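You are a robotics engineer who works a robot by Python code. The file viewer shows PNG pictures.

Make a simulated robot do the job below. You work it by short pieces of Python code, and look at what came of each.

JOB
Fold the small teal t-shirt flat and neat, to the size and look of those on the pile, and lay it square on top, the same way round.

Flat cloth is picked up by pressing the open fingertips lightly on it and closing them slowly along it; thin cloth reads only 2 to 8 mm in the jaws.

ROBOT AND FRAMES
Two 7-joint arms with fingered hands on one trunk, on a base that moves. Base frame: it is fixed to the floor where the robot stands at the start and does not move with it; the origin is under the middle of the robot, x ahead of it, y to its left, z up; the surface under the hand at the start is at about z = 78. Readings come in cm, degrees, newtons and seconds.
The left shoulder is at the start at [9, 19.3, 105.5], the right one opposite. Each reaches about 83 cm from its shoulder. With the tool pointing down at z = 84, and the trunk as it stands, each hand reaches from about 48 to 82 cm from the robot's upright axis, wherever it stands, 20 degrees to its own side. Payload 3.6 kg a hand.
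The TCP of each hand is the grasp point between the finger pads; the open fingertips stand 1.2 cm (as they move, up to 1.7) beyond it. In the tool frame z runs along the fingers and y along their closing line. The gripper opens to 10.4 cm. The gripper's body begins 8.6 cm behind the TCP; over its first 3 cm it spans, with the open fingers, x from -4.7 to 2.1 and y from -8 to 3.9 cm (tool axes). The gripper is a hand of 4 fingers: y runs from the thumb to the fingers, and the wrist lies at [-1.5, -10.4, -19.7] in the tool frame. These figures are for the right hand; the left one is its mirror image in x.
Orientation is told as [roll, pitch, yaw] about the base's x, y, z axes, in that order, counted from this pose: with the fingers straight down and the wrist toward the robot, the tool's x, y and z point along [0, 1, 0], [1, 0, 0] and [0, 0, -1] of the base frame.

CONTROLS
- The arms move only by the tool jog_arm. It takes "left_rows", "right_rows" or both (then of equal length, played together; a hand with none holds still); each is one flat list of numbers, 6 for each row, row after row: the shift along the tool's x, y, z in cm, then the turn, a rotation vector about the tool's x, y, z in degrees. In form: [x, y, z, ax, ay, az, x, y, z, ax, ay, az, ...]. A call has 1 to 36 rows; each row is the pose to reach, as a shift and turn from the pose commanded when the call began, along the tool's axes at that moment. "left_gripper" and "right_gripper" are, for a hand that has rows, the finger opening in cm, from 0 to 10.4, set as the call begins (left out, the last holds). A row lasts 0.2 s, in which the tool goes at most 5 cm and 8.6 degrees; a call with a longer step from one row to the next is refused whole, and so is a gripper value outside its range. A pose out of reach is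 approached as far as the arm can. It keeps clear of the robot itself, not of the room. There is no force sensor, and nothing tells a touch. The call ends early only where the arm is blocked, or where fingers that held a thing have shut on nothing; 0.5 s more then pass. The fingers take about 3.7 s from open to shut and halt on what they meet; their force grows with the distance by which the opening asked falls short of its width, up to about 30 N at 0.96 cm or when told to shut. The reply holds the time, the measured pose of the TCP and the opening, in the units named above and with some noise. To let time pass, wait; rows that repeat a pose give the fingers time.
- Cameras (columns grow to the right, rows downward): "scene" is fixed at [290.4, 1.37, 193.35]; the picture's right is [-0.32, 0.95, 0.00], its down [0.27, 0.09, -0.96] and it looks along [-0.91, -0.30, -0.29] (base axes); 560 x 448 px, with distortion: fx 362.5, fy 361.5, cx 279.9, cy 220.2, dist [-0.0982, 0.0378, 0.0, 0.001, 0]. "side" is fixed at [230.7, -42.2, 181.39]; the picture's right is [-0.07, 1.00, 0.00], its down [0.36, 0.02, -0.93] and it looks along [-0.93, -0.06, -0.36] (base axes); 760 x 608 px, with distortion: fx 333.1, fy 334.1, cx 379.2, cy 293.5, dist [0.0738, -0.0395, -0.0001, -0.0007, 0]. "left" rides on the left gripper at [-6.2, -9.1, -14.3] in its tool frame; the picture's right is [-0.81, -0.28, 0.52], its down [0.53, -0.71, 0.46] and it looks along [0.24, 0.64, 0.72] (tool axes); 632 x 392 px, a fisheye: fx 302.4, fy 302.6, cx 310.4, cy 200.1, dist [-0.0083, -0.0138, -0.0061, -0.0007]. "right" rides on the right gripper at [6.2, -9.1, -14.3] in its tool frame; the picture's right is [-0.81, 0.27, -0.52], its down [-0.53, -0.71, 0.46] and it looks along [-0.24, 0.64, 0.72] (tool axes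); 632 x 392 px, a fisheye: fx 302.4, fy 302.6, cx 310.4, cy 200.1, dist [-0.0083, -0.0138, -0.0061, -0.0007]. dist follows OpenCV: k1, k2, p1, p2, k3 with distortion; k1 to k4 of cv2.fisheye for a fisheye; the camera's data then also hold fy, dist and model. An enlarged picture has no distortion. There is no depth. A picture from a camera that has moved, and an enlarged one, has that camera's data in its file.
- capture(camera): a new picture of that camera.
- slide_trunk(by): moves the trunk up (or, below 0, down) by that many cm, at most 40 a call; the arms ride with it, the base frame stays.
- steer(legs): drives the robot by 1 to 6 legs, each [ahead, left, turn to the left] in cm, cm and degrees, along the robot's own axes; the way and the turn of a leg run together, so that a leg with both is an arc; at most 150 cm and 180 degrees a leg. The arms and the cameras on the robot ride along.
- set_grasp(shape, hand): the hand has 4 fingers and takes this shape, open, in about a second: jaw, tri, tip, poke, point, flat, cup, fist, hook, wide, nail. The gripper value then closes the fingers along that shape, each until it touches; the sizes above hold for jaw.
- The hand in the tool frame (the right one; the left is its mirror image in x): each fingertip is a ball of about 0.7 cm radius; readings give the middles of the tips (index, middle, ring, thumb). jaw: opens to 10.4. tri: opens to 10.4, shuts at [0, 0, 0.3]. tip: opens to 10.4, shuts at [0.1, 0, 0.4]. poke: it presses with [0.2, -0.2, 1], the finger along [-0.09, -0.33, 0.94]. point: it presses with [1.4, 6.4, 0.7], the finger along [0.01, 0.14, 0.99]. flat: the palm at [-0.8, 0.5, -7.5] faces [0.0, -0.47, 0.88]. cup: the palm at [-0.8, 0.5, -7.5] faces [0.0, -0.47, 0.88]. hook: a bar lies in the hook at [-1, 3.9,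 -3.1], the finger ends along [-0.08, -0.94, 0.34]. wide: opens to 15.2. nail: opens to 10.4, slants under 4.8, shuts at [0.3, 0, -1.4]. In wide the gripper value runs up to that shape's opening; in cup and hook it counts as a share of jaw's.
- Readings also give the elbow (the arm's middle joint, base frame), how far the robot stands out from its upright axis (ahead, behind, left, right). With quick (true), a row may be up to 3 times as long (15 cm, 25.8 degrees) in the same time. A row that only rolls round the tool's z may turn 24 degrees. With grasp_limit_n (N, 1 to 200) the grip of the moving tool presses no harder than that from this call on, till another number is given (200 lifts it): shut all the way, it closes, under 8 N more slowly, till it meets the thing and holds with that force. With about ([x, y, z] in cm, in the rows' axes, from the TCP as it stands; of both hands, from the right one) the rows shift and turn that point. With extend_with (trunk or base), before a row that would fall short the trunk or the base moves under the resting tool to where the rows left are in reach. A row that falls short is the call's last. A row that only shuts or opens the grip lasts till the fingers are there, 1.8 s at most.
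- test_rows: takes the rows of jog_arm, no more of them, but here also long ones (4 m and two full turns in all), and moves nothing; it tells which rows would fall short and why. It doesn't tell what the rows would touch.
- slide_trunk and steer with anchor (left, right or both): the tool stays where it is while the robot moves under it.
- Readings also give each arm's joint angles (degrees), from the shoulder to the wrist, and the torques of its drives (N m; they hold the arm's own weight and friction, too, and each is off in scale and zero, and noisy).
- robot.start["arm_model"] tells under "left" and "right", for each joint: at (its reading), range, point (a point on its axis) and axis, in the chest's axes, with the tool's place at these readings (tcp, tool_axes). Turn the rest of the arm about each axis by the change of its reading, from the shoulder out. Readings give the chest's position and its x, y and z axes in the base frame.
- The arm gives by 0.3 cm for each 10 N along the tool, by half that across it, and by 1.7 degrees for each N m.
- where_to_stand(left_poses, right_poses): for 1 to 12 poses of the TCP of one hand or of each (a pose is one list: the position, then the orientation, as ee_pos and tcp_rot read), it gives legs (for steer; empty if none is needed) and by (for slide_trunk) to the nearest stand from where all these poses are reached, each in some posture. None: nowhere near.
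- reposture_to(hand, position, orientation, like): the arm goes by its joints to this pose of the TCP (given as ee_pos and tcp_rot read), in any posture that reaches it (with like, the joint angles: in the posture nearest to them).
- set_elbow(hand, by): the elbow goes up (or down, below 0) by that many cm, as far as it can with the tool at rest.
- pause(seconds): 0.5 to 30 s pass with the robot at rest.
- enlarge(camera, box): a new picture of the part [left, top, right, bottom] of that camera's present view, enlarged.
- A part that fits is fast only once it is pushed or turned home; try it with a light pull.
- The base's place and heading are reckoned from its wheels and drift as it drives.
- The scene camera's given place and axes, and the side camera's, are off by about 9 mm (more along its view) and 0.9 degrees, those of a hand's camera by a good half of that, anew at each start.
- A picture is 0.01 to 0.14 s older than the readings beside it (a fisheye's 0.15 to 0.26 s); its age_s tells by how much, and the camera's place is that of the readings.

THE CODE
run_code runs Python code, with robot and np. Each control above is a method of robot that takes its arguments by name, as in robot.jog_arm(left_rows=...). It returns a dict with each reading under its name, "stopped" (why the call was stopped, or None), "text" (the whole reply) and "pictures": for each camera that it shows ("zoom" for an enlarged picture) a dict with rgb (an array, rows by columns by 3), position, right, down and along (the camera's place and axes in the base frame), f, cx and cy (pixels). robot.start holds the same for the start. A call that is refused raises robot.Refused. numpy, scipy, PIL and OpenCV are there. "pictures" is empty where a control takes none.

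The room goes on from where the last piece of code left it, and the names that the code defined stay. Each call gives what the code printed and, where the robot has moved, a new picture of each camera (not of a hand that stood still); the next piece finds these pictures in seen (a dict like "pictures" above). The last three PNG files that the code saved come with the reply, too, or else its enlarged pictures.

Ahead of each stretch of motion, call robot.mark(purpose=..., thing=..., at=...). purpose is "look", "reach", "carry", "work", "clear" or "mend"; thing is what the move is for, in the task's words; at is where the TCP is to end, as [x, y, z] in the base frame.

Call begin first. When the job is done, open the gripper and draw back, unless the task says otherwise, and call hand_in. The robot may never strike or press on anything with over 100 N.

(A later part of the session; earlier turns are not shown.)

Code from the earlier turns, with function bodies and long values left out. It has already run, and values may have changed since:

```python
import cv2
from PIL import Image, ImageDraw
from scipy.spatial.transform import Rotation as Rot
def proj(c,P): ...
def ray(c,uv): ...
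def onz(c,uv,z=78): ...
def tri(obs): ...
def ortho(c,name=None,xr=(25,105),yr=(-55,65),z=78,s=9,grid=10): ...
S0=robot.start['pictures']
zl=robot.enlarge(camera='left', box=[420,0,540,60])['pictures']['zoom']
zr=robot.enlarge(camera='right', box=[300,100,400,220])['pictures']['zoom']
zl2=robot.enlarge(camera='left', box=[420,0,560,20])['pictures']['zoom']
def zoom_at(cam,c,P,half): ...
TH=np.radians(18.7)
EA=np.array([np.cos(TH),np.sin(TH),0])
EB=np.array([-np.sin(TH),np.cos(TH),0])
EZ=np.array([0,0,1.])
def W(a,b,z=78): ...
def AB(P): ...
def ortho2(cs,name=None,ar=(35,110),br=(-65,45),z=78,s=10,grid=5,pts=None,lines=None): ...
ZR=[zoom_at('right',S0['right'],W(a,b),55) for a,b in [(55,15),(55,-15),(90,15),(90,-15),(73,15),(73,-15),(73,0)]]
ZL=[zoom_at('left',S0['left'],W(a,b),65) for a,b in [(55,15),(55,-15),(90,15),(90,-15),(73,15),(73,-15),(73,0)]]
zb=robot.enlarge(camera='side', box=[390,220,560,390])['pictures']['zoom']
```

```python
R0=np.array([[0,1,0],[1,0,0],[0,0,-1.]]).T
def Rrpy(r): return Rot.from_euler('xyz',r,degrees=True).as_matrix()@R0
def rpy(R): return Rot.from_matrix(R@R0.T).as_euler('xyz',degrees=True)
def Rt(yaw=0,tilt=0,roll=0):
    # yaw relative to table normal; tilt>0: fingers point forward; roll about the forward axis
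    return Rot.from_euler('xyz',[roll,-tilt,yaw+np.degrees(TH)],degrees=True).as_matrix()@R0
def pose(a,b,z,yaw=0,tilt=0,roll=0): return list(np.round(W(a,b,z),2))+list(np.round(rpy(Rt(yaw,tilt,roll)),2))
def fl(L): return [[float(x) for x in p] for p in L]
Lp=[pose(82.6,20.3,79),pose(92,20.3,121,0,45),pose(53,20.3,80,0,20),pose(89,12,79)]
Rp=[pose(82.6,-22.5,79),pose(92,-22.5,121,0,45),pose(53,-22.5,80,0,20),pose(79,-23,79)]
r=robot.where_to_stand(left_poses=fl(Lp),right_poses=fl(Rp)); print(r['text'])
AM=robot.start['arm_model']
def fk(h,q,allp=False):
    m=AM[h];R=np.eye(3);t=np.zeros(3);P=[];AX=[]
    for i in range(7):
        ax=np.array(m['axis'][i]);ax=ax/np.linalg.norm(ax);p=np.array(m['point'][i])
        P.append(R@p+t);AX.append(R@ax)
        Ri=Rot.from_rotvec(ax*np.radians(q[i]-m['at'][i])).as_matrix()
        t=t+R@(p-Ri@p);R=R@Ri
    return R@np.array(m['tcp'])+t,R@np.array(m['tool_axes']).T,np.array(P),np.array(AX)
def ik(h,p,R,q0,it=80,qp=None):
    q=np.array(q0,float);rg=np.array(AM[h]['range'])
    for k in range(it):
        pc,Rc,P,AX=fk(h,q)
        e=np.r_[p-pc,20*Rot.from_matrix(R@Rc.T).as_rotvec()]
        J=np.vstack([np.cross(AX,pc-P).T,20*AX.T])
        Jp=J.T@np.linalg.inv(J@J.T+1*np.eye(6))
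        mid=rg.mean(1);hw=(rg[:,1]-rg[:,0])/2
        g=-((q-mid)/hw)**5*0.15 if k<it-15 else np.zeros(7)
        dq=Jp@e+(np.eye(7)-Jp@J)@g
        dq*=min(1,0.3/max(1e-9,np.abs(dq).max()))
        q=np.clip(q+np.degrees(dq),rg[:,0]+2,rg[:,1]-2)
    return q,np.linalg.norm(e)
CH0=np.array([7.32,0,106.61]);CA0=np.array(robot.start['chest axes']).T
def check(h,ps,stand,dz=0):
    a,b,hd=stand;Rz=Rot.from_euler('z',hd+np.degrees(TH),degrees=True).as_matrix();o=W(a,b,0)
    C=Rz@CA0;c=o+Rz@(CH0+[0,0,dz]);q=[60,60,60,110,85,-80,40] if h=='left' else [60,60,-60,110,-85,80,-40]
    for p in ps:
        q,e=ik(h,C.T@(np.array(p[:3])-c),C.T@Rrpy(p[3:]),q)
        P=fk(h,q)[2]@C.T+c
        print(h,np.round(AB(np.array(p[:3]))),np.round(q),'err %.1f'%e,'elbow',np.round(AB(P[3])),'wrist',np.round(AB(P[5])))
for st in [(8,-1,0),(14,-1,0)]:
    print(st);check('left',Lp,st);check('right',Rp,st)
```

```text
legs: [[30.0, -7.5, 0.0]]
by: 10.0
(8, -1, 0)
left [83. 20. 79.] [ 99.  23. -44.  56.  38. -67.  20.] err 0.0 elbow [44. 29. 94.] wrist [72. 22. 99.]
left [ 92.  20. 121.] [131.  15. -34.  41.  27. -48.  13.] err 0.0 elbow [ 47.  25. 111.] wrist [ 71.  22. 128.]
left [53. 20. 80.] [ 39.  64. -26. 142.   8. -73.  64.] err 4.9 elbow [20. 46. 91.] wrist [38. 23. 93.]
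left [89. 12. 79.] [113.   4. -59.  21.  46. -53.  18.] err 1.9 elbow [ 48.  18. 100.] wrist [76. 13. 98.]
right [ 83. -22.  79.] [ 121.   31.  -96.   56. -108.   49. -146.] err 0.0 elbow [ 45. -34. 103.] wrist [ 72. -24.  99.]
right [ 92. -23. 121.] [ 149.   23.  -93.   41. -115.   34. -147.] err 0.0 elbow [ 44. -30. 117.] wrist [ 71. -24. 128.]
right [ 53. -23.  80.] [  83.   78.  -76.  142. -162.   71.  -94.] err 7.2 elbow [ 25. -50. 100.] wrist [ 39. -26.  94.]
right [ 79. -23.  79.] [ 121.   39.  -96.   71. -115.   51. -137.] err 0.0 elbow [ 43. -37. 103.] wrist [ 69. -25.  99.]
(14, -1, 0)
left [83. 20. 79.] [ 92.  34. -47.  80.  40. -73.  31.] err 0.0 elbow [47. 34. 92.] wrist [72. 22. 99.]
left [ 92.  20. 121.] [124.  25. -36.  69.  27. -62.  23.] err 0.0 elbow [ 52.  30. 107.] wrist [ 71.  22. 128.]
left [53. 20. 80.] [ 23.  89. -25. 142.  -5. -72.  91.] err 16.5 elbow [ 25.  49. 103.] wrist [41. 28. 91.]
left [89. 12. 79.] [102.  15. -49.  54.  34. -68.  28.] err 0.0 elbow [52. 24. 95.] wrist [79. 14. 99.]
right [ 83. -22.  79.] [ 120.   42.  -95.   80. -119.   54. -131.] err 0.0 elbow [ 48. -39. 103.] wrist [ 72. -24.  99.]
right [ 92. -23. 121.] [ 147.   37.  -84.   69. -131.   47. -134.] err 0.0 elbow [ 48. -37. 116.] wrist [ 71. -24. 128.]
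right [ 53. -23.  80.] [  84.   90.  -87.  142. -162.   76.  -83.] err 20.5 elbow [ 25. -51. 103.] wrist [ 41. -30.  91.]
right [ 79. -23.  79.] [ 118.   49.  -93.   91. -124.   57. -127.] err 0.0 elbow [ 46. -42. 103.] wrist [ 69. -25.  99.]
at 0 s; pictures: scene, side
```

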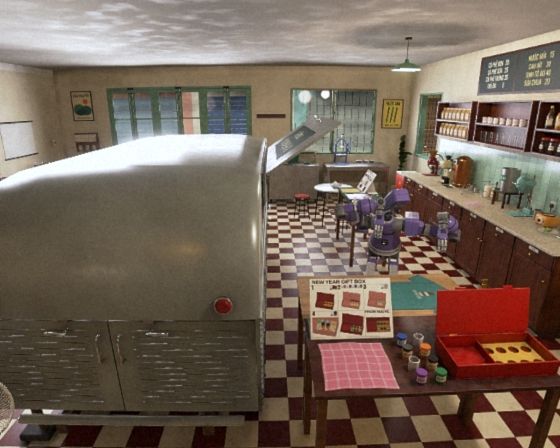

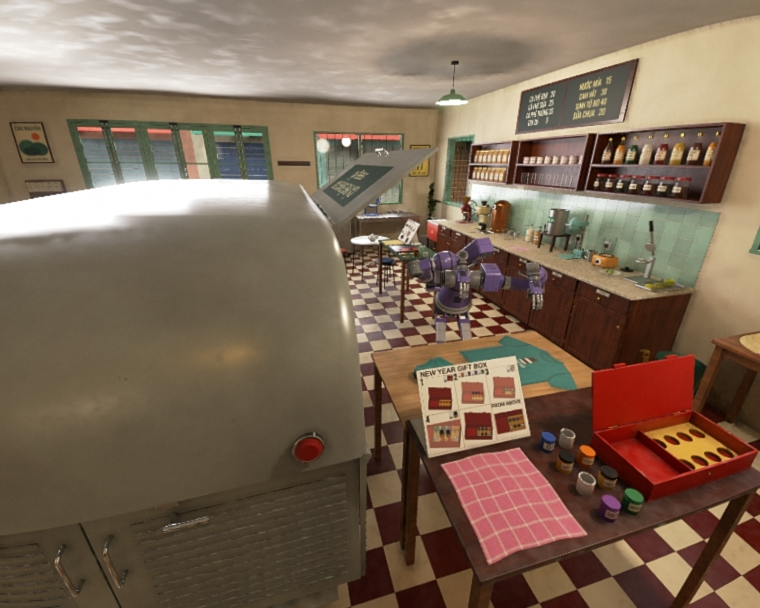

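```python
def check(h,ps,stand,dz=0,q=None):
    a,b,hd=stand;Rz=Rot.from_euler('z',hd+np.degrees(TH),degrees=True).as_matrix();o=W(a,b,0)
    C=Rz@CA0;c=o+Rz@(CH0+[0,0,dz])
    if q is None:q=AM[h]['at']
    for p in ps:
        q,e=ik(h,C.T@(np.array(p[:3])-c),C.T@Rrpy(p[3:]),q,it=120)
        P=fk(h,q)[2]@C.T+c
        print(h,np.round(AB(np.array(p[:3]))),np.round(q),'err %.1f'%e,'elbow',np.round(AB(P[3])),'wrist',np.round(AB(P[5])))
    return q
def seq(b): return [pose(70,b,95),pose(82.6,b,79),pose(84,b,100,0,25),pose(91,b,120,0,55),pose(72,b,100,0,35),pose(60,b,88,0,25),pose(51,b,80.5,0,10),pose(51,b,80.5,0,20)]
for st in [(6,-1,0)]:
    ql=check('left',seq(20.3),st);qr=check('right',seq(-22.5),st)
print('fold2')
st=(9,-1,0)
ql=check('left',[pose(87,11,79),pose(70,11,95),pose(53,11,81,0,-15)],st,q=ql)
qr=check('right',[pose(77,-22.5,79),pose(70,-22.5,87),pose(63,-22.5,81,0,-15)],st,q=qr)
for st in [(12,-35,40),(10,-25,30),(18,-42,50)]:
    print('half',st)
    check('left',[pose(54,-22.5,79,75),pose(54,0,92,70),pose(54,20,81,70,-15),pose(54,2,80,75),pose(54,2,108,60,30),pose(68,-41,108,10,30),pose(84,-37,87,10,0)],st,q=ql)
    check('right',[pose(68,-22.5,79,105),pose(68,0,92,100),pose(68,20,81,100,-15),pose(68,2,80,105),pose(68,2,108,90,30),pose(74,-54,108,35,30),pose(90,-50,87,35,0)],st,q=qr)
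```

```text
left [70. 20. 95.] [-25. 134.  64.  93.  82. -59.  50.] err 0.0 elbow [ 36.  39. 116.] wrist [ 60.  22. 115.]
left [83. 20. 79.] [-56. 145.  77.  49.  80. -45.  31.] err 10.4 elbow [ 42.  34. 104.] wrist [70. 30. 99.]
left [ 84.  20. 100.] [-34. 143.  69.  72.  61. -40.  56.] err 0.0 elbow [ 40.  35. 114.] wrist [ 66.  22. 113.]
left [ 91.  20. 120.] [-34. 145.  82.  53.  36. -27.  65.] err 8.4 elbow [ 40.  34. 115.] wrist [ 68.  28. 122.]
left [ 72.  20. 100.] [-22. 125.  58. 114.  29. -51.  90.] err 0.0 elbow [ 32.  42. 115.] wrist [ 52.  22. 110.]
left [60. 20. 88.] [-22. 116.  43. 136.  19. -61. 101.] err 0.0 elbow [ 29.  45. 112.] wrist [ 42.  22. 101.]
left [51. 20. 80.] [-22. 114.  33. 142.  23. -63. 101.] err 2.5 elbow [ 28.  46. 111.] wrist [39. 23. 98.]
left [51. 20. 80.] [-27. 112.  30. 142.   3. -69. 108.] err 5.7 elbow [ 28.  47. 109.] wrist [37. 23. 95.]
right [ 70. -23.  95.] [ 132.   49.  -84.   93. -111.   75. -134.] err 0.0 elbow [ 38. -42. 109.] wrist [ 60. -24. 115.]
right [ 83. -22.  79.] [ 121.   25.  -96.   45. -103.   47. -153.] err 0.0 elbow [ 44. -31. 103.] wrist [ 72. -24.  99.]
right [ 84. -22. 100.] [ 135.   39.  -92.   72. -125.   47. -131.] err 0.0 elbow [ 41. -37. 110.] wrist [ 66. -24. 113.]
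right [ 91. -23. 120.] [ 144.   28.  -92.   51. -143.   27. -122.] err 0.0 elbow [ 42. -32. 115.] wrist [ 69. -24. 123.]
right [ 72. -23. 100.] [ 122.   59.  -77.  114. -150.   61. -113.] err 0.0 elbow [ 33. -46. 105.] wrist [ 52. -24. 110.]
right [ 60. -23.  88.] [  99.   70.  -70.  136. -158.   69. -105.] err 0.0 elbow [ 27. -49. 101.] wrist [ 42. -24. 101.]
right [ 51. -22.  80.] [  89.   75.  -71.  142. -153.   73. -104.] err 2.3 elbow [ 24. -50. 100.] wrist [ 38. -25.  98.]
right [ 51. -22.  80.] [  66.   76.  -56.  142. -162.   72. -100.] err 6.8 elbow [ 21. -50.  98.] wrist [ 37. -26.  94.]
fold2
left [87. 11. 79.] [-59. 145.  83.  52.  67. -52.  44.] err 20.3 elbow [ 45.  34. 103.] wrist [73. 28. 99.]
left [70. 11. 95.] [-28. 142.  70. 100.  77. -66.  66.] err 0.0 elbow [ 42.  35. 117.] wrist [ 60.  13. 115.]
left [53. 11. 81.] [-31. 136.  57. 130.  69. -66.  90.] err 0.0 elbow [ 41.  38. 114.] wrist [ 48.  12. 103.]
right [ 77. -23.  79.] [ 121.   43.  -95.   82. -120.   54. -130.] err 0.0 elbow [ 43. -40. 103.] wrist [ 67. -24.  99.]
right [ 70. -23.  87.] [ 124.   54.  -87.  103. -119.   69. -126.] err 0.0 elbow [ 39. -44. 105.] wrist [ 60. -24. 107.]
right [ 63. -22.  81.] [ 120.   56.  -88.  107. -111.   75. -126.] err 0.0 elbow [ 38. -45. 104.] wrist [ 58. -24. 103.]
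half (12, -35, 40)
left [ 54. -22.  79.] [ -60.  145.   81.  118.   74. -113.  170.] err 37.7 elbow [ 17.  15. 103.] wrist [40. -3. 98.]
left [54. -0. 92.] [ -42.  145.   86.  105.   69. -103.  115.] err 15.7 elbow [ 17.  14. 112.] wrist [ 43.   3. 112.]
left [54. 20. 81.] [-52. 145.  79.  67.  74. -76.  75.] err 9.4 elbow [ 17.  15. 106.] wrist [ 45.  22. 103.]
left [54.  2. 80.] [ -59.  145.   85.  103.   53. -104.  119.] err 17.0 elbow [ 17.  15. 103.] wrist [ 44.   4. 100.]
left [ 54.   2. 108.] [ -25.  145.   86.  114.   56. -109.  106.] err 14.9 elbow [ 15.  13. 119.] wrist [ 39.  -3. 122.]
left [ 68. -41. 108.] [ -9. 145.  89. 126.  57. -91. 135.] err 51.5 elbow [ 11.  10. 125.] wrist [ 31. -11. 127.]
left [ 84. -37.  87.] [-51. 145.  88. 101.  56. -95. 106.] err 66.7 elbow [ 17.  15. 107.] wrist [ 45.   5. 107.]
right [ 68. -22.  79.] [  74.   58.  -31.   97.  -89.   77. -170.] err 18.5 elbow [ 58. -55.  93.] wrist [ 73. -31.  99.]
right [68. -0. 92.] [ 119.   28.  -63.   66.  -90.   75. -170.] err 12.7 elbow [ 61. -35. 104.] wrist [ 72. -10. 112.]
right [68. 20. 81.] [ 119.  -15.  -77.    4.  -88.   65. -170.] err 20.5 elbow [ 47. -17. 103.] wrist [ 64.   6. 100.]
right [68.  2. 80.] [ 168.  -21.  -73.    4.  -85.   95. -170.] err 50.7 elbow [ 38. -21. 125.] wrist [ 47.  -0. 144.]
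right [ 68.   2. 108.] [ 168.  -21.  -64.    4.  -83.   95. -170.] err 33.5 elbow [ 38. -21. 126.] wrist [ 47.  -0. 144.]
right [ 74. -54. 108.] [ 168.  -21.  -78.    4.  -97.  107. -170.] err 65.5 elbow [ 38. -20. 125.] wrist [ 47.  -0. 143.]
right [ 90. -50.  87.] [ 168.  -21.  -81.    4.  -97.   81. -170.] err 80.4 elbow [ 38. -20. 125.] wrist [ 47.  -0. 143.]
half (10, -25, 30)
left [ 54. -22.  79.] [ -61.  145.   83.  115.   81. -113.  170.] err 38.8 elbow [ 24.  23. 102.] wrist [44.  3. 98.]
left [54. -0. 92.] [ -40.  145.   86.  110.   77. -110.  132.] err 16.5 elbow [ 23.  23. 112.] wrist [ 46.   5. 113.]
left [54. 20. 81.] [-42. 145.  66.  88.  78. -75.  97.] err 0.8 elbow [ 23.  23. 110.] wrist [ 51.  16. 103.]
left [54.  2. 80.] [ -59.  145.   84.  109.   59. -113.  136.] err 17.5 elbow [ 24.  23. 103.] wrist [46.  5. 99.]
left [ 54.   2. 108.] [ -17.  145.   82.  117.   70. -113.  123.] err 16.7 elbow [ 19.  20. 122.] wrist [ 40.   0. 123.]
left [ 68. -41. 108.] [ -12.  145.   89.  122.   63. -102.  144.] err 58.2 elbow [ 18.  20. 124.] wrist [ 35.  -4. 127.]
left [ 84. -37.  87.] [ -51.  145.   88.   96.   58. -100.  112.] err 69.1 elbow [ 24.  23. 107.] wrist [ 50.  11. 107.]
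right [ 68. -22.  79.] [  78.   51.  -29.   88.  -89.   87. -170.] err 22.9 elbow [ 53. -49.  92.] wrist [ 74. -31.  99.]
right [68. -0. 92.] [ 116.   27.  -58.   68.  -89.   81. -170.] err 14.9 elbow [ 58. -33. 102.] wrist [ 72.  -9. 112.]
right [68. 20. 81.] [ 120.  -19.  -75.    4.  -89.   68. -170.] err 20.5 elbow [ 46. -12. 104.] wrist [ 66.   9. 101.]
right [68.  2. 80.] [ 168.  -21.  -71.    4.  -85.   97. -170.] err 50.5 elbow [ 38. -15. 125.] wrist [ 51.   3. 144.]
right [ 68.   2. 108.] [ 168.  -21.  -62.    4.  -83.   98. -170.] err 32.4 elbow [ 38. -16. 126.] wrist [ 50.   3. 144.]
right [ 74. -54. 108.] [ 168.  -21.  -79.    4. -100.  101. -170.] err 65.9 elbow [ 38. -15. 125.] wrist [ 51.   3. 143.]
right [ 90. -50.  87.] [ 168.  -21.  -70.    4.  -89.   87. -170.] err 83.3 elbow [ 38. -15. 125.] wrist [ 51.   3. 144.]
half (18, -42, 50)
left [ 54. -22.  79.] [ -60.  145.   79.  126.   70. -113.  168.] err 35.0 elbow [ 14.   8. 103.] wrist [38. -9. 98.]
left [54. -0. 92.] [-42. 145.  86. 106.  67. -97. 105.] err 14.2 elbow [ 14.   8. 111.] wrist [ 42.   0. 112.]
left [54. 20. 81.] [-54. 145.  83.  59.  74. -73.  62.] err 16.1 elbow [ 15.   8. 105.] wrist [ 39.  23. 103.]
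left [54.  2. 80.] [-59. 145.  85. 103.  50. -98. 110.] err 15.8 elbow [ 15.   8. 103.] wrist [ 43.   2. 100.]
left [ 54.   2. 108.] [-25. 145.  86. 115.  53. -98.  99.] err 11.5 elbow [ 12.   5. 119.] wrist [ 39.  -7. 121.]
left [ 68. -41. 108.] [ -1. 145.  90. 130.  55. -76. 132.] err 43.9 elbow [  7.  -1. 128.] wrist [ 30. -19. 128.]
left [ 84. -37.  87.] [-50. 145.  88. 110.  55. -94. 105.] err 63.4 elbow [ 15.   8. 107.] wrist [ 42.  -1. 107.]
right [ 68. -22.  79.] [  77.   74.  -46.  113.  -87.   57. -170.] err 12.6 elbow [ 67. -60.  99.] wrist [ 72. -32.  99.]
right [68. -0. 92.] [ 121.   37.  -71.   78.  -90.   69. -170.] err 7.4 elbow [ 68. -38. 105.] wrist [ 71. -10. 112.]
right [68. 20. 81.] [ 119.   -8.  -82.    9.  -83.   62. -170.] err 16.9 elbow [ 52. -20. 103.] wrist [ 66.   6. 100.]
right [68.  2. 80.] [ 158.  -21.  -79.    4.  -84.   93. -170.] err 42.4 elbow [ 43. -21. 121.] wrist [ 50.   3. 136.]
right [ 68.   2. 108.] [ 168.  -21.  -72.    4.  -83.   94. -170.] err 31.6 elbow [ 41. -23. 125.] wrist [ 46.  -2. 144.]
right [ 74. -54. 108.] [ 168.  -21.  -82.    4.  -93.  109. -170.] err 65.5 elbow [ 41. -23. 125.] wrist [ 47.  -2. 143.]
right [ 90. -50.  87.] [ 149.  -21. -102.    4. -109.   82. -170.] err 68.8 elbow [ 45. -19. 116.] wrist [ 53.   6. 128.]
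at 0 s; pictures: none, as the robot has not moved
```

```python
QG=[85,45,-40,95,45,-80,30]
st=(6,-1,0)
ql=check('left',seq(20.3),st,q=QG);qr=check('right',seq(-22.5),st,q=QG)
print('fold2')
st=(9,-1,0)
ql=check('left',[pose(87,11,79),pose(70,11,95),pose(53,11,81,0,-15)],st,q=QG)
qr=check('right',[pose(77,-22.5,79),pose(70,-22.5,87),pose(63,-22.5,81,0,-15)],st,q=QG)
for st in [(12,-35,40),(14,-30,25)]:
    print('half',st)
    check('left',[pose(54,-22.5,79,75),pose(54,0,92,70),pose(54,20,81,70,-15),pose(54,2,80,75),pose(54,2,108,60,30),pose(68,-41,108,10,30),pose(84,-37,87,10,0)],st,q=QG)
    check('right',[pose(68,-22.5,79,105),pose(68,0,92,100),pose(68,20,81,100,-15),pose(68,2,80,105),pose(68,2,108,90,30),pose(74,-54,108,35,30),pose(90,-50,87,35,0)],st,q=QG)
```

```text
left [70. 20. 95.] [122.  47. -69.  93.  63. -82.  43.] err 0.0 elbow [ 38.  39. 105.] wrist [ 60.  22. 115.]
left [83. 20. 79.] [109.  23. -63.  45.  52. -58.  21.] err 0.0 elbow [44. 28. 98.] wrist [72. 22. 99.]
left [ 84.  20. 100.] [114.  33. -53.  72.  38. -62.  32.] err 0.0 elbow [ 42.  33. 102.] wrist [ 66.  22. 113.]
left [ 91.  20. 120.] [124.  19. -38.  51.  22. -38.  23.] err 0.0 elbow [ 45.  27. 107.] wrist [ 69.  22. 123.]
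left [ 72.  20. 100.] [ 96.  50. -43. 114.  26. -70.  49.] err 0.0 elbow [35. 41. 97.] wrist [ 52.  22. 110.]
left [60. 20. 88.] [ 80.  66. -49. 136.  22. -73.  66.] err 0.0 elbow [27. 46. 96.] wrist [ 42.  22. 101.]
left [51. 20. 80.] [ 75.  73. -56. 142.  27. -76.  72.] err 2.3 elbow [24. 47. 98.] wrist [38. 23. 98.]
left [51. 20. 80.] [ 64.  75. -53. 142.   8. -72.  79.] err 5.4 elbow [21. 48. 97.] wrist [37. 24. 94.]
right [ 70. -23.  95.] [122.  47. -69.  93.  63. -82.  42.] err 0.0 elbow [ 38. -41. 105.] wrist [ 60. -24. 115.]
right [ 83. -22.  79.] [109.  23. -62.  45.  52. -58.  20.] err 0.0 elbow [ 44. -30.  98.] wrist [ 72. -24.  99.]
right [ 84. -22. 100.] [114.  33. -52.  72.  38. -62.  32.] err 0.0 elbow [ 42. -35. 102.] wrist [ 66. -24. 113.]
right [ 91. -23. 120.] [124.  20. -38.  51.  22. -38.  23.] err 0.0 elbow [ 45. -29. 107.] wrist [ 69. -24. 123.]
right [ 72. -23. 100.] [ 95.  50. -42. 114.  26. -70.  49.] err 0.0 elbow [ 35. -43.  97.] wrist [ 52. -24. 110.]
right [ 60. -23.  88.] [ 80.  66. -48. 136.  22. -72.  66.] err 0.0 elbow [ 27. -48.  96.] wrist [ 42. -24. 101.]
right [ 51. -22.  80.] [ 75.  73. -55. 142.  27. -75.  72.] err 2.3 elbow [ 23. -49.  98.] wrist [ 38. -25.  98.]
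right [ 51. -22.  80.] [ 63.  76. -53. 142.   8. -71.  79.] err 5.4 elbow [ 21. -50.  98.] wrist [ 37. -26.  94.]
fold2
left [87. 11. 79.] [110.   7. -55.  32.  41. -59.  23.] err 0.0 elbow [49. 20. 99.] wrist [77. 13. 99.]
left [70. 11. 95.] [128.  39. -77. 100.  63. -86.  59.] err 0.0 elbow [ 44.  36. 107.] wrist [ 60.  13. 115.]
left [53. 11. 81.] [118.  50. -88. 130.  63. -87.  80.] err 0.0 elbow [ 40.  40. 103.] wrist [ 48.  12. 103.]
right [ 77. -23.  79.] [ 97.  39. -57.  82.  45. -70.  36.] err 0.0 elbow [ 42. -38.  95.] wrist [ 67. -24.  99.]
right [ 70. -23.  87.] [111.  52. -69. 103.  56. -77.  49.] err 0.0 elbow [ 39. -43. 101.] wrist [ 60. -24. 107.]
right [ 63. -22.  81.] [111.  56. -77. 107.  66. -80.  52.] err 0.0 elbow [ 38. -44. 101.] wrist [ 58. -24. 103.]
half (12, -35, 40)
left [ 54. -22.  79.] [ 127.  -21. -104.   88.   71. -105.  144.] err 0.4 elbow [ 37.  -7. 106.] wrist [ 50. -32.  99.]
left [54. -0. 92.] [142.  14. -98.  99.  71. -99. 112.] err 0.0 elbow [ 26.   8. 114.] wrist [ 49.  -9. 112.]
left [54. 20. 81.] [119.  25. -83.  65.  62. -83.  70.] err 0.0 elbow [ 22.  13. 102.] wrist [ 51.  16. 103.]
left [54.  2. 80.] [ 125.   14. -101.   97.   56.  -97.  118.] err 0.0 elbow [ 27.   9. 105.] wrist [ 50.  -8. 100.]
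left [ 54.   2. 108.] [ 154.   16.  -92.  109.   53. -109.  102.] err 0.0 elbow [ 23.   7. 120.] wrist [ 43. -14. 120.]
left [ 68. -41. 108.] [161. -21. -84.  73.  55. -76.  89.] err 14.3 elbow [ 33. -11. 122.] wrist [ 51. -33. 125.]
left [ 84. -37.  87.] [126. -21. -88.  32.  59. -69.  55.] err 44.0 elbow [ 37.  -7. 106.] wrist [ 66. -11. 107.]
right [ 68. -22.  79.] [ 78.  64. -41. 100.  96. -69. -42.] err 0.0 elbow [ 58. -57.  96.] wrist [ 72. -32.  99.]
right [68. -0. 92.] [116.  29. -60.  68.  88. -77. -25.] err 0.0 elbow [ 61. -36. 102.] wrist [ 71. -10. 112.]
right [68. 20. 81.] [119. -16. -71.   4.  82. -66. -44.] err 10.3 elbow [ 47. -17. 103.] wrist [ 63.   7. 100.]
right [68.  2. 80.] [ 168.  -21.  -64.    4.   90.  -99. -170.] err 71.2 elbow [ 38. -21. 126.] wrist [ 47.  -0. 144.]
right [ 68.   2. 108.] [ 168.  -21.  -44.    4.  106. -113. -170.] err 66.2 elbow [ 38. -22. 126.] wrist [ 47.  -1. 144.]
right [ 74. -54. 108.] [ 168.  -21.  -61.    4.   96.  -68. -170.] err 103.0 elbow [ 38. -21. 126.] wrist [ 47.  -1. 144.]
right [ 90. -50.  87.] [ 167.  -21.  -91.    4.   70.  -89. -170.] err 94.9 elbow [ 38. -20. 124.] wrist [ 48.   0. 143.]
half (14, -30, 25)
left [ 54. -22.  79.] [ 134.  -14. -109.   99.   84. -103.  162.] err 0.0 elbow [ 45.  -6. 109.] wrist [ 50. -32.  99.]
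left [54. -0. 92.] [ 147.   30. -102.  119.   79. -105.  129.] err 0.0 elbow [ 33.  14. 116.] wrist [ 49.  -9. 112.]
left [54. 20. 81.] [118.  54. -85.  96.  64. -89.  87.] err 0.0 elbow [ 22.  21. 103.] wrist [ 51.  16. 103.]
left [54.  2. 80.] [ 129.   31. -106.  117.   62. -103.  136.] err 0.0 elbow [ 34.  15. 107.] wrist [ 50.  -8. 100.]
left [ 54.   2. 108.] [ 168.   27. -103.  125.   70. -113.  118.] err 0.8 elbow [ 29.  11. 125.] wrist [ 43. -14. 120.]
left [ 68. -41. 108.] [155. -21. -83.  77.  51. -90.  91.] err 7.2 elbow [ 42. -11. 120.] wrist [ 52. -38. 122.]
left [ 84. -37.  87.] [132. -21. -76.   4.  64. -56.  26.] err 33.9 elbow [ 45. -10. 110.] wrist [ 74.  -7. 113.]
right [ 68. -22.  79.] [ 91.  51. -55.  98.  96. -72. -44.] err 0.0 elbow [ 57. -56.  95.] wrist [ 72. -32.  99.]
right [68. -0. 92.] [118.  14. -64.  66.  90. -76. -27.] err 0.0 elbow [ 60. -35. 103.] wrist [ 71. -10. 112.]
right [68. 20. 81.] [119. -21. -74.   4.  84. -66. -44.] err 14.2 elbow [ 50. -19. 103.] wrist [ 70.   1. 100.]
right [68.  2. 80.] [ 168.  -21.  -62.    4.   98.  -98. -158.] err 63.1 elbow [ 42. -23. 126.] wrist [ 57.  -6. 144.]
right [ 68.   2. 108.] [ 168.  -21.  -43.    4.  115. -113. -170.] err 60.0 elbow [ 42. -24. 126.] wrist [ 57.  -6. 144.]
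right [ 74. -54. 108.] [112. 114. -55. 109. 117. -44. -14.] err 0.0 elbow [ 34. -75. 109.] wrist [ 59. -66. 120.]
right [ 90. -50.  87.] [100.  67. -47.  65.  84. -68. -19.] err 0.0 elbow [ 55. -63. 101.] wrist [ 82. -57. 107.]
at 0 s; pictures: none, as the robot has not moved
```

```python
robot.mark(purpose='reach',thing='small teal t-shirt',at=[float(x) for x in W(82.6,20.3,79)])
r=robot.slide_trunk(by=12); print(r['text']); ST=r
```

```text
time: 2.0
left_ee_pos: [39.19, 37.09, 112.54]
left_tcp_rot: [0.2, 0.0, -0.1]
left_gripper_width: 10.36
left_shape: jaw
left_fingertips: [[-0.67, 5.82, 0.34], [1.09, 5.92, 0.39], [2.76, 6.06, -0.02], [0.03, -5.83, 0.18]]
left_joint angles: [35.8, 80.7, 33.1, 125.1, 85.3, -97.5, 29.8]
left_joint torques: [5.01, 9.02, 5.72, -1.15, -0.26, 0.8, 0.04]
left_elbow: [9.9, 50.3, 113.7]
right_ee_pos: [41.88, -3.67, 119.24]
right_tcp_rot: [-0.1, 0.0, 0.0]
right_gripper_width: 10.36
right_shape: jaw
right_fingertips: [[0.55, 5.89, 0.34], [-1.15, 6.03, 0.41], [-2.77, 5.93, 0.01], [0.03, -5.85, 0.22]]
right_joint angles: [137.3, 28.0, -64.2, 118.2, -96.4, 112.3, -94.7]
right_joint torques: [13.24, 0.04, 6.28, -2.56, -0.52, 0.01, -0.15]
right_elbow: [33.8, -31.6, 127.5]
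trunk travel left (down, up): [-40.3, 13.3]
robot x, y, heading: [-0.17, -0.09, 0.2]
stands out: [50.0, 26.0, 57.0, 39.0]
chest position: [5.27, -0.0, 117.77]
chest axes: [[0.8819, 0.0, -0.4715], [0.0, 1.0, 0.0], [0.4715, 0.0, 0.8819]]
at 2 s; pictures: scene, right, left, side
```

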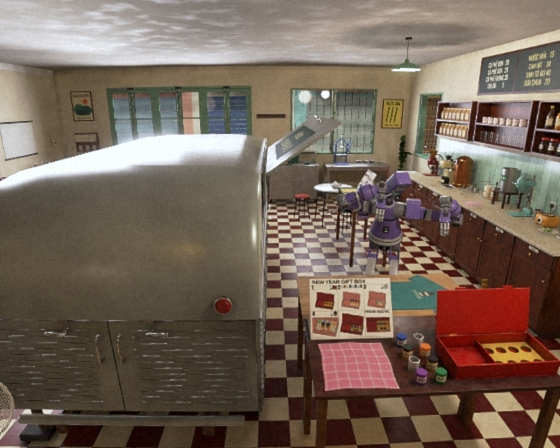

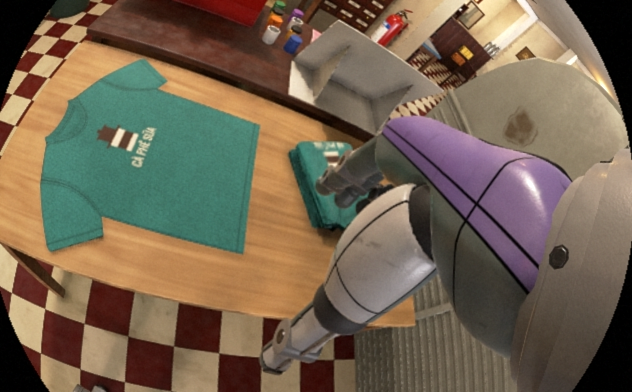

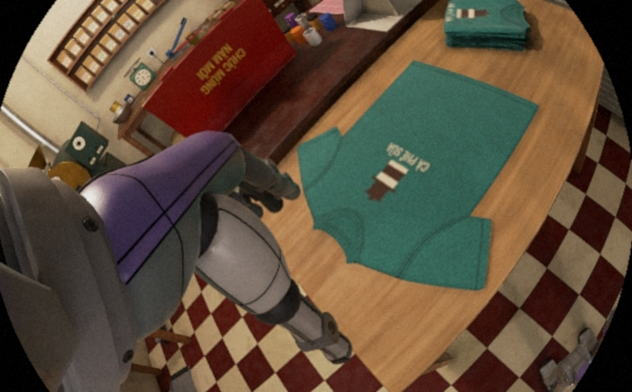

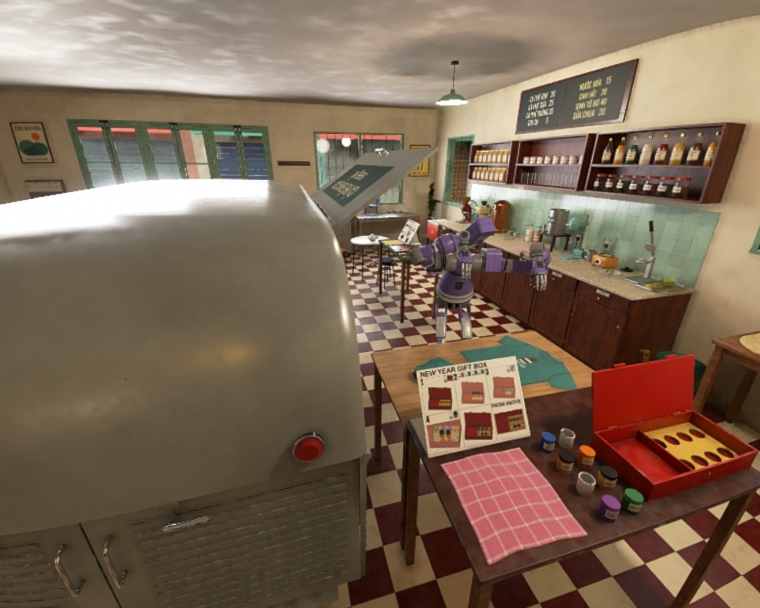

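```python
S1=dict(seen); ST1=ST
ZR1=[zoom_at('right',S1['right'],W(a,b),50) for a,b in [(55,15),(55,-15),(90,15),(90,-15),(73,15),(73,-15),(73,0),(80,-45)]]
ZL1=[zoom_at('left',S1['left'],W(a,b),55) for a,b in [(55,15),(55,-15),(90,15),(90,-15),(73,15),(73,-15),(73,0),(80,-45)]]
ortho2([S1['right']]+ZR1,'o_r.png',br=(-75,45),s=10);ortho2([S1['left']]+ZL1,'o_l.png',br=(-75,45),s=10);
Image.fromarray(np.hstack([ZL1[-1]['rgb'],ZR1[-1]['rgb']])).save('pile.png')
CH0=np.array(ST['chest position']);CA0=np.array(ST['chest axes']).T
for st in [(14,-1,0),(17,-1,0)]:
    print(st)
    ql=check('left',seq(20.3),st,q=QG)
    ql=check('left',[pose(87,11,79),pose(70,11,95),pose(53,11,81,0,-15)],st,q=QG)
```

```text
(14, -1, 0)
left [70. 20. 95.] [ 97.  56. -67. 111.  51. -76.  53.] err 0.0 elbow [ 40.  43. 111.] wrist [ 60.  22. 115.]
left [83. 20. 79.] [ 86.  31. -64.  62.  43. -52.  34.] err 0.0 elbow [ 45.  32. 103.] wrist [72. 22. 99.]
left [ 84.  20. 100.] [ 91.  44. -56.  93.  28. -58.  49.] err 0.0 elbow [ 43.  38. 107.] wrist [ 66.  22. 113.]
left [ 91.  20. 120.] [ 99.  36. -46.  85.   9. -44.  49.] err 0.0 elbow [ 47.  35. 110.] wrist [ 69.  22. 123.]
left [ 72.  20. 100.] [ 68.  58. -45. 127.   9. -64.  64.] err 0.0 elbow [ 34.  44. 104.] wrist [ 52.  22. 110.]
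left [60. 20. 88.] [ 40.  65. -42. 139.  -6. -65.  74.] err 0.0 elbow [ 26.  46. 103.] wrist [ 42.  22. 101.]
left [51. 20. 80.] [ 25.  67. -41. 142.  -4. -67.  74.] err 0.2 elbow [ 23.  46. 103.] wrist [37. 22. 98.]
left [51. 20. 80.] [ 10.  63. -33. 141. -23. -61.  78.] err 0.0 elbow [ 18.  45. 101.] wrist [34. 22. 95.]
left [87. 11. 79.] [ 90.  10. -57.  38.  35. -50.  29.] err 0.0 elbow [ 49.  21. 104.] wrist [77. 13. 99.]
left [70. 11. 95.] [106.  43. -78. 111.  49. -81.  67.] err 0.0 elbow [ 45.  38. 112.] wrist [ 60.  13. 115.]
left [53. 11. 81.] [ 87.  50. -86. 129.  40. -84.  81.] err 0.0 elbow [ 40.  40. 105.] wrist [ 48.  12. 103.]
(17, -1, 0)
left [70. 20. 95.] [ 96.  60. -67. 118.  51. -77.  57.] err 0.0 elbow [ 41.  44. 111.] wrist [ 60.  22. 115.]
left [83. 20. 79.] [ 83.  37. -65.  74.  40. -54.  41.] err 0.0 elbow [ 47.  35. 103.] wrist [72. 22. 99.]
left [ 84.  20. 100.] [ 89.  49. -57. 102.  27. -61.  53.] err 0.0 elbow [ 45.  40. 107.] wrist [ 66.  22. 113.]
left [ 91.  20. 120.] [ 97.  41. -47.  94.   9. -48.  52.] err 0.0 elbow [ 48.  37. 110.] wrist [ 69.  22. 123.]
left [ 72.  20. 100.] [ 66.  63. -45. 134.   7. -66.  68.] err 0.0 elbow [ 36.  45. 105.] wrist [ 52.  22. 110.]
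left [60. 20. 88.] [ 35.  69. -43. 142. -10. -67.  79.] err 2.0 elbow [ 28.  47. 104.] wrist [ 43.  22. 101.]
left [51. 20. 80.] [ 19.  70. -41. 142. -10. -67.  79.] err 3.6 elbow [ 24.  47. 104.] wrist [38. 23. 97.]
left [51. 20. 80.] [  3.  65. -33. 142. -30. -62.  82.] err 2.1 elbow [ 20.  46. 103.] wrist [35. 22. 94.]
left [87. 11. 79.] [ 85.  17. -57.  55.  31. -57.  37.] err 0.0 elbow [ 51.  25. 101.] wrist [77. 13. 99.]
left [70. 11. 95.] [107.  46. -80. 118.  49. -83.  72.] err 0.0 elbow [ 47.  39. 113.] wrist [ 60.  13. 115.]
left [53. 11. 81.] [ 85.  51. -87. 135.  37. -86.  85.] err 0.0 elbow [ 42.  41. 105.] wrist [ 48.  12. 103.]
at 2 s; pictures: o_r.png, o_l.png, pile.png
```

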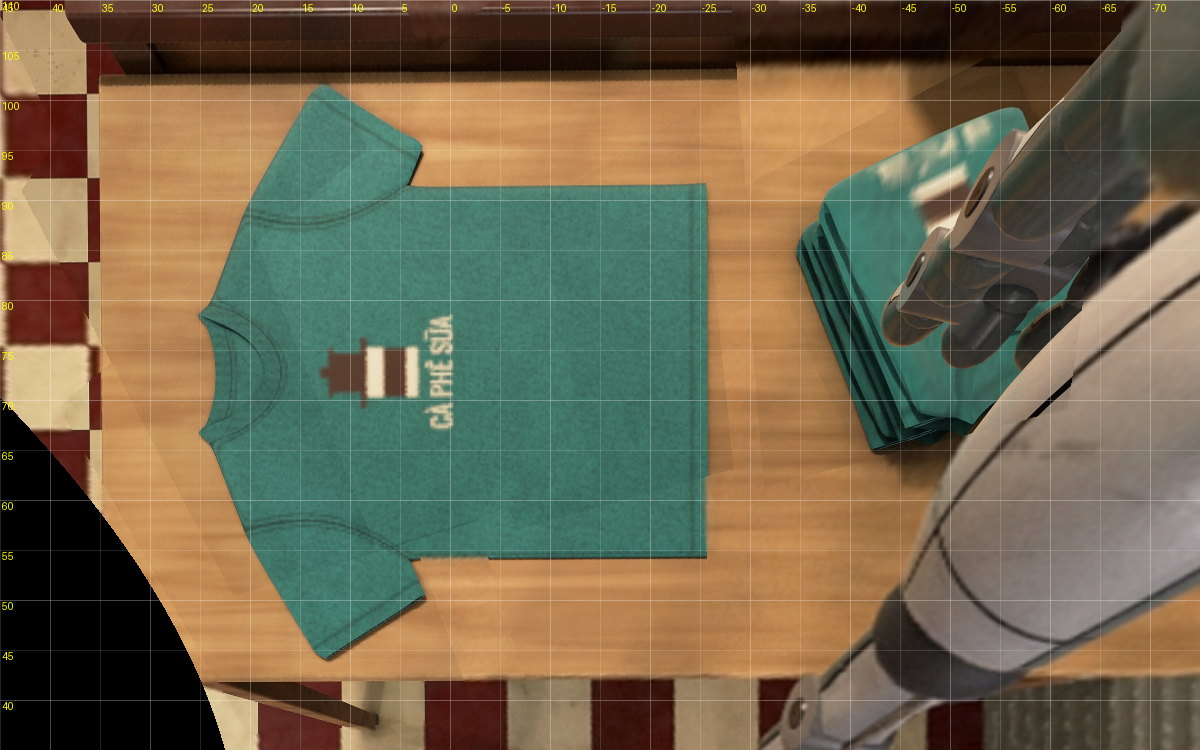

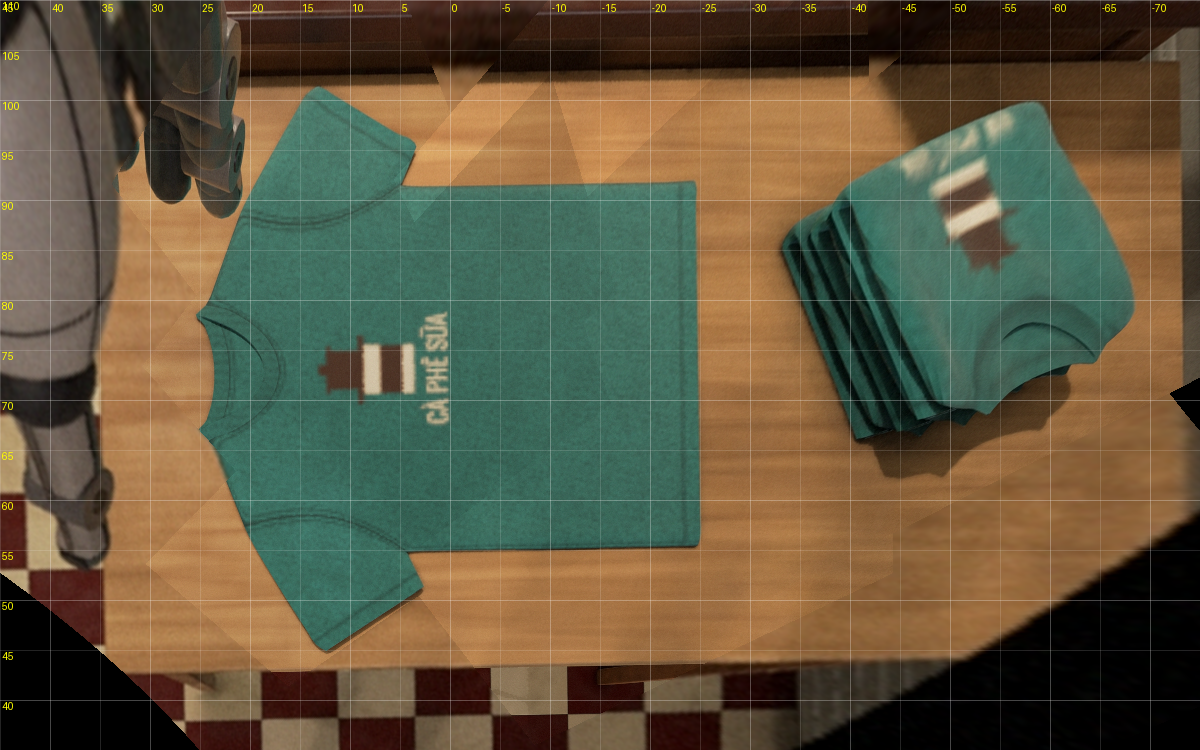

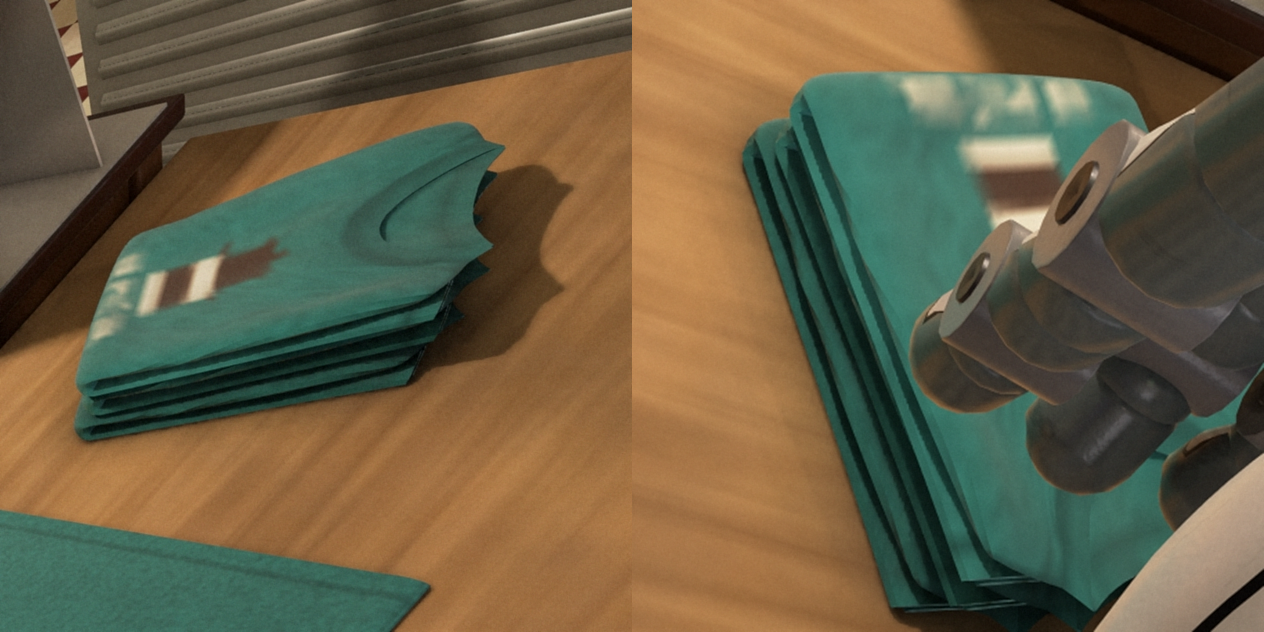

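```python
robot.mark(purpose='reach',thing='small teal t-shirt',at=[float(x) for x in W(82.6,20.3,79)])
r=robot.steer(legs=[[14.2,1.3,18.5]]); print(r['text']); ST=r
```

```text
time: 3.8
left_ee_pos: [39.21, 50.97, 112.58]
left_tcp_rot: [0.2, 0.0, 18.2]
left_gripper_width: 10.36
left_shape: jaw
left_fingertips: [[-0.67, 5.82, 0.34], [1.09, 5.92, 0.39], [2.76, 6.06, -0.02], [0.03, -5.83, 0.18]]
left_joint angles: [35.8, 80.8, 33.1, 125.1, 85.3, -97.4, 29.8]
left_joint torques: [4.32, 9.08, 5.89, -1.08, -0.23, 0.8, 0.05]
left_elbow: [7.2, 54.3, 113.8]
right_ee_pos: [54.51, 13.09, 119.24]
right_tcp_rot: [-0.1, 0.0, 18.3]
right_gripper_width: 10.36
right_shape: jaw
right_fingertips: [[0.55, 5.89, 0.34], [-1.15, 6.03, 0.41], [-2.77, 5.93, 0.01], [0.03, -5.85, 0.22]]
right_joint angles: [137.3, 28.0, -64.2, 118.3, -96.4, 112.3, -94.7]
right_joint torques: [12.68, 0.21, 6.37, -2.64, -0.63, -0.1, -0.14]
right_elbow: [55.5, -16.0, 127.5]
trunk travel left (down, up): [-40.1, 13.5]
robot x, y, heading: [13.62, 3.64, 18.5]
stands out: [50.0, 26.0, 57.0, 39.0]
chest position: [18.6, 5.11, 117.76]
chest axes: [[0.8371, 0.2762, -0.4721], [-0.3134, 0.9496, -0.0001], [0.4483, 0.148, 0.8815]]
at 4 s; pictures: scene, right, left, side
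```

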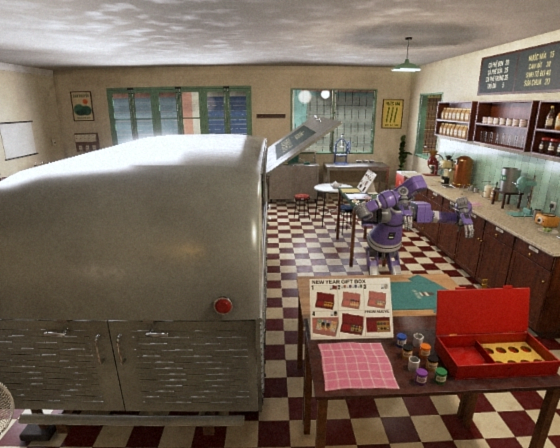

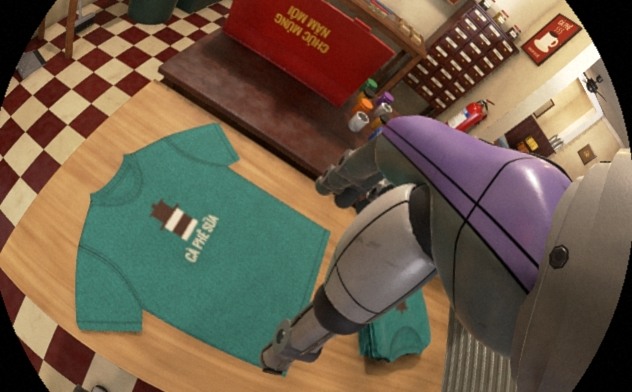

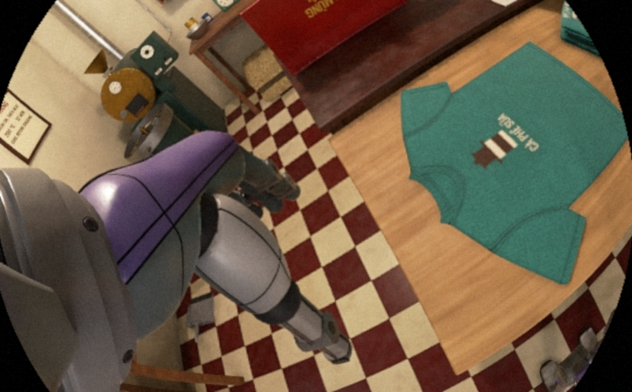

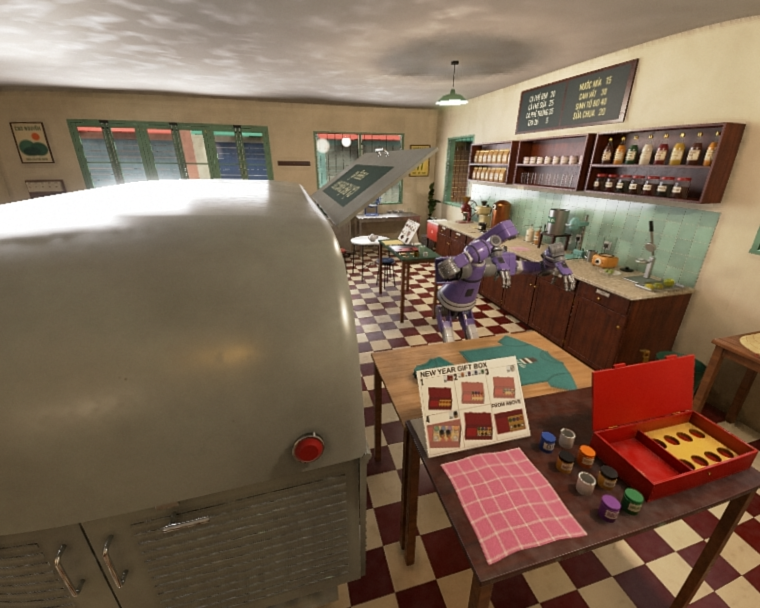

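```python
S2=dict(seen); ST2=ST
ZR2=[zoom_at('right',S2['right'],W(a,b),55) for a,b in [(55,15),(55,-15),(90,15),(90,-15),(73,15),(73,-15),(73,0),(73,-50)]]
ZL2=[zoom_at('left',S2['left'],W(a,b),55) for a,b in [(55,15),(55,-15),(90,15),(90,-15),(73,15),(73,-15),(73,0),(80,-45)]]
ortho2([S2['right']]+ZR2,'o_r.png',br=(-75,45),s=10);ortho2([S2['left']]+ZL2,'o_l.png',br=(-75,45),s=10);
Image.fromarray(np.hstack([ZL2[-1]['rgb'],ZR2[-1]['rgb']])).save('pile.png')
CMD={h:(np.array(ST[h+'_ee_pos']),Rrpy(ST[h+'_tcp_rot'])) for h in ('left','right')}
def PR(a,b,z,yaw=0,tilt=0,roll=0): return (W(a,b,z),Rt(yaw,tilt,roll))
def torows(h,poses,base=None):
    p0,R0_=base or CMD[h];out=[]
    for p,R in poses:
        out+=list(R0_.T@(p-p0))+list(Rot.from_matrix(R0_.T@R).as_rotvec(degrees=True))
    return [float(round(x,3)) for x in out]
def test(L=None,R=None):
    kw={}
    if L: kw['left_rows']=torows('left',L)
    if R: kw['right_rows']=torows('right',R)
    t=robot.test_rows(**kw); print(t['text']); return t
def seq2(b): return [PR(80,b,90),PR(82.6,b,79),PR(84,b,100,0,25),PR(91,b,120,0,45),PR(72,b,100,0,35),PR(60,b,88,0,25),PR(53,b,80.5,0,20)]
test(L=seq2(20.3));test(R=seq2(-22.5));
```

```text
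every row is in reach
left fingertips at the last pose, as now bent (base frame): [[49.1, 37.4, 82.2], [48.7, 39.1, 82.2], [48.1, 40.7, 82.6], [38.5, 34.4, 78.3]]
right hand would fall short: row 5, 6, 7 (row 5: joint 5 at its end (1 is at the shoulder); short by 8.0 cm and 3.0 degrees; another posture of the arm reaches the last pose; with extend_with the robot looks for a place from which the rows are in reach)
right fingertips at the last pose, as now bent (base frame): [[62.4, -2.0, 82.2], [63.1, -3.5, 82.2], [63.5, -5.2, 82.5], [52.2, -6.1, 78.3]]
at 4 s; pictures: scene, side, o_r.png, o_l.png, pile.png
```

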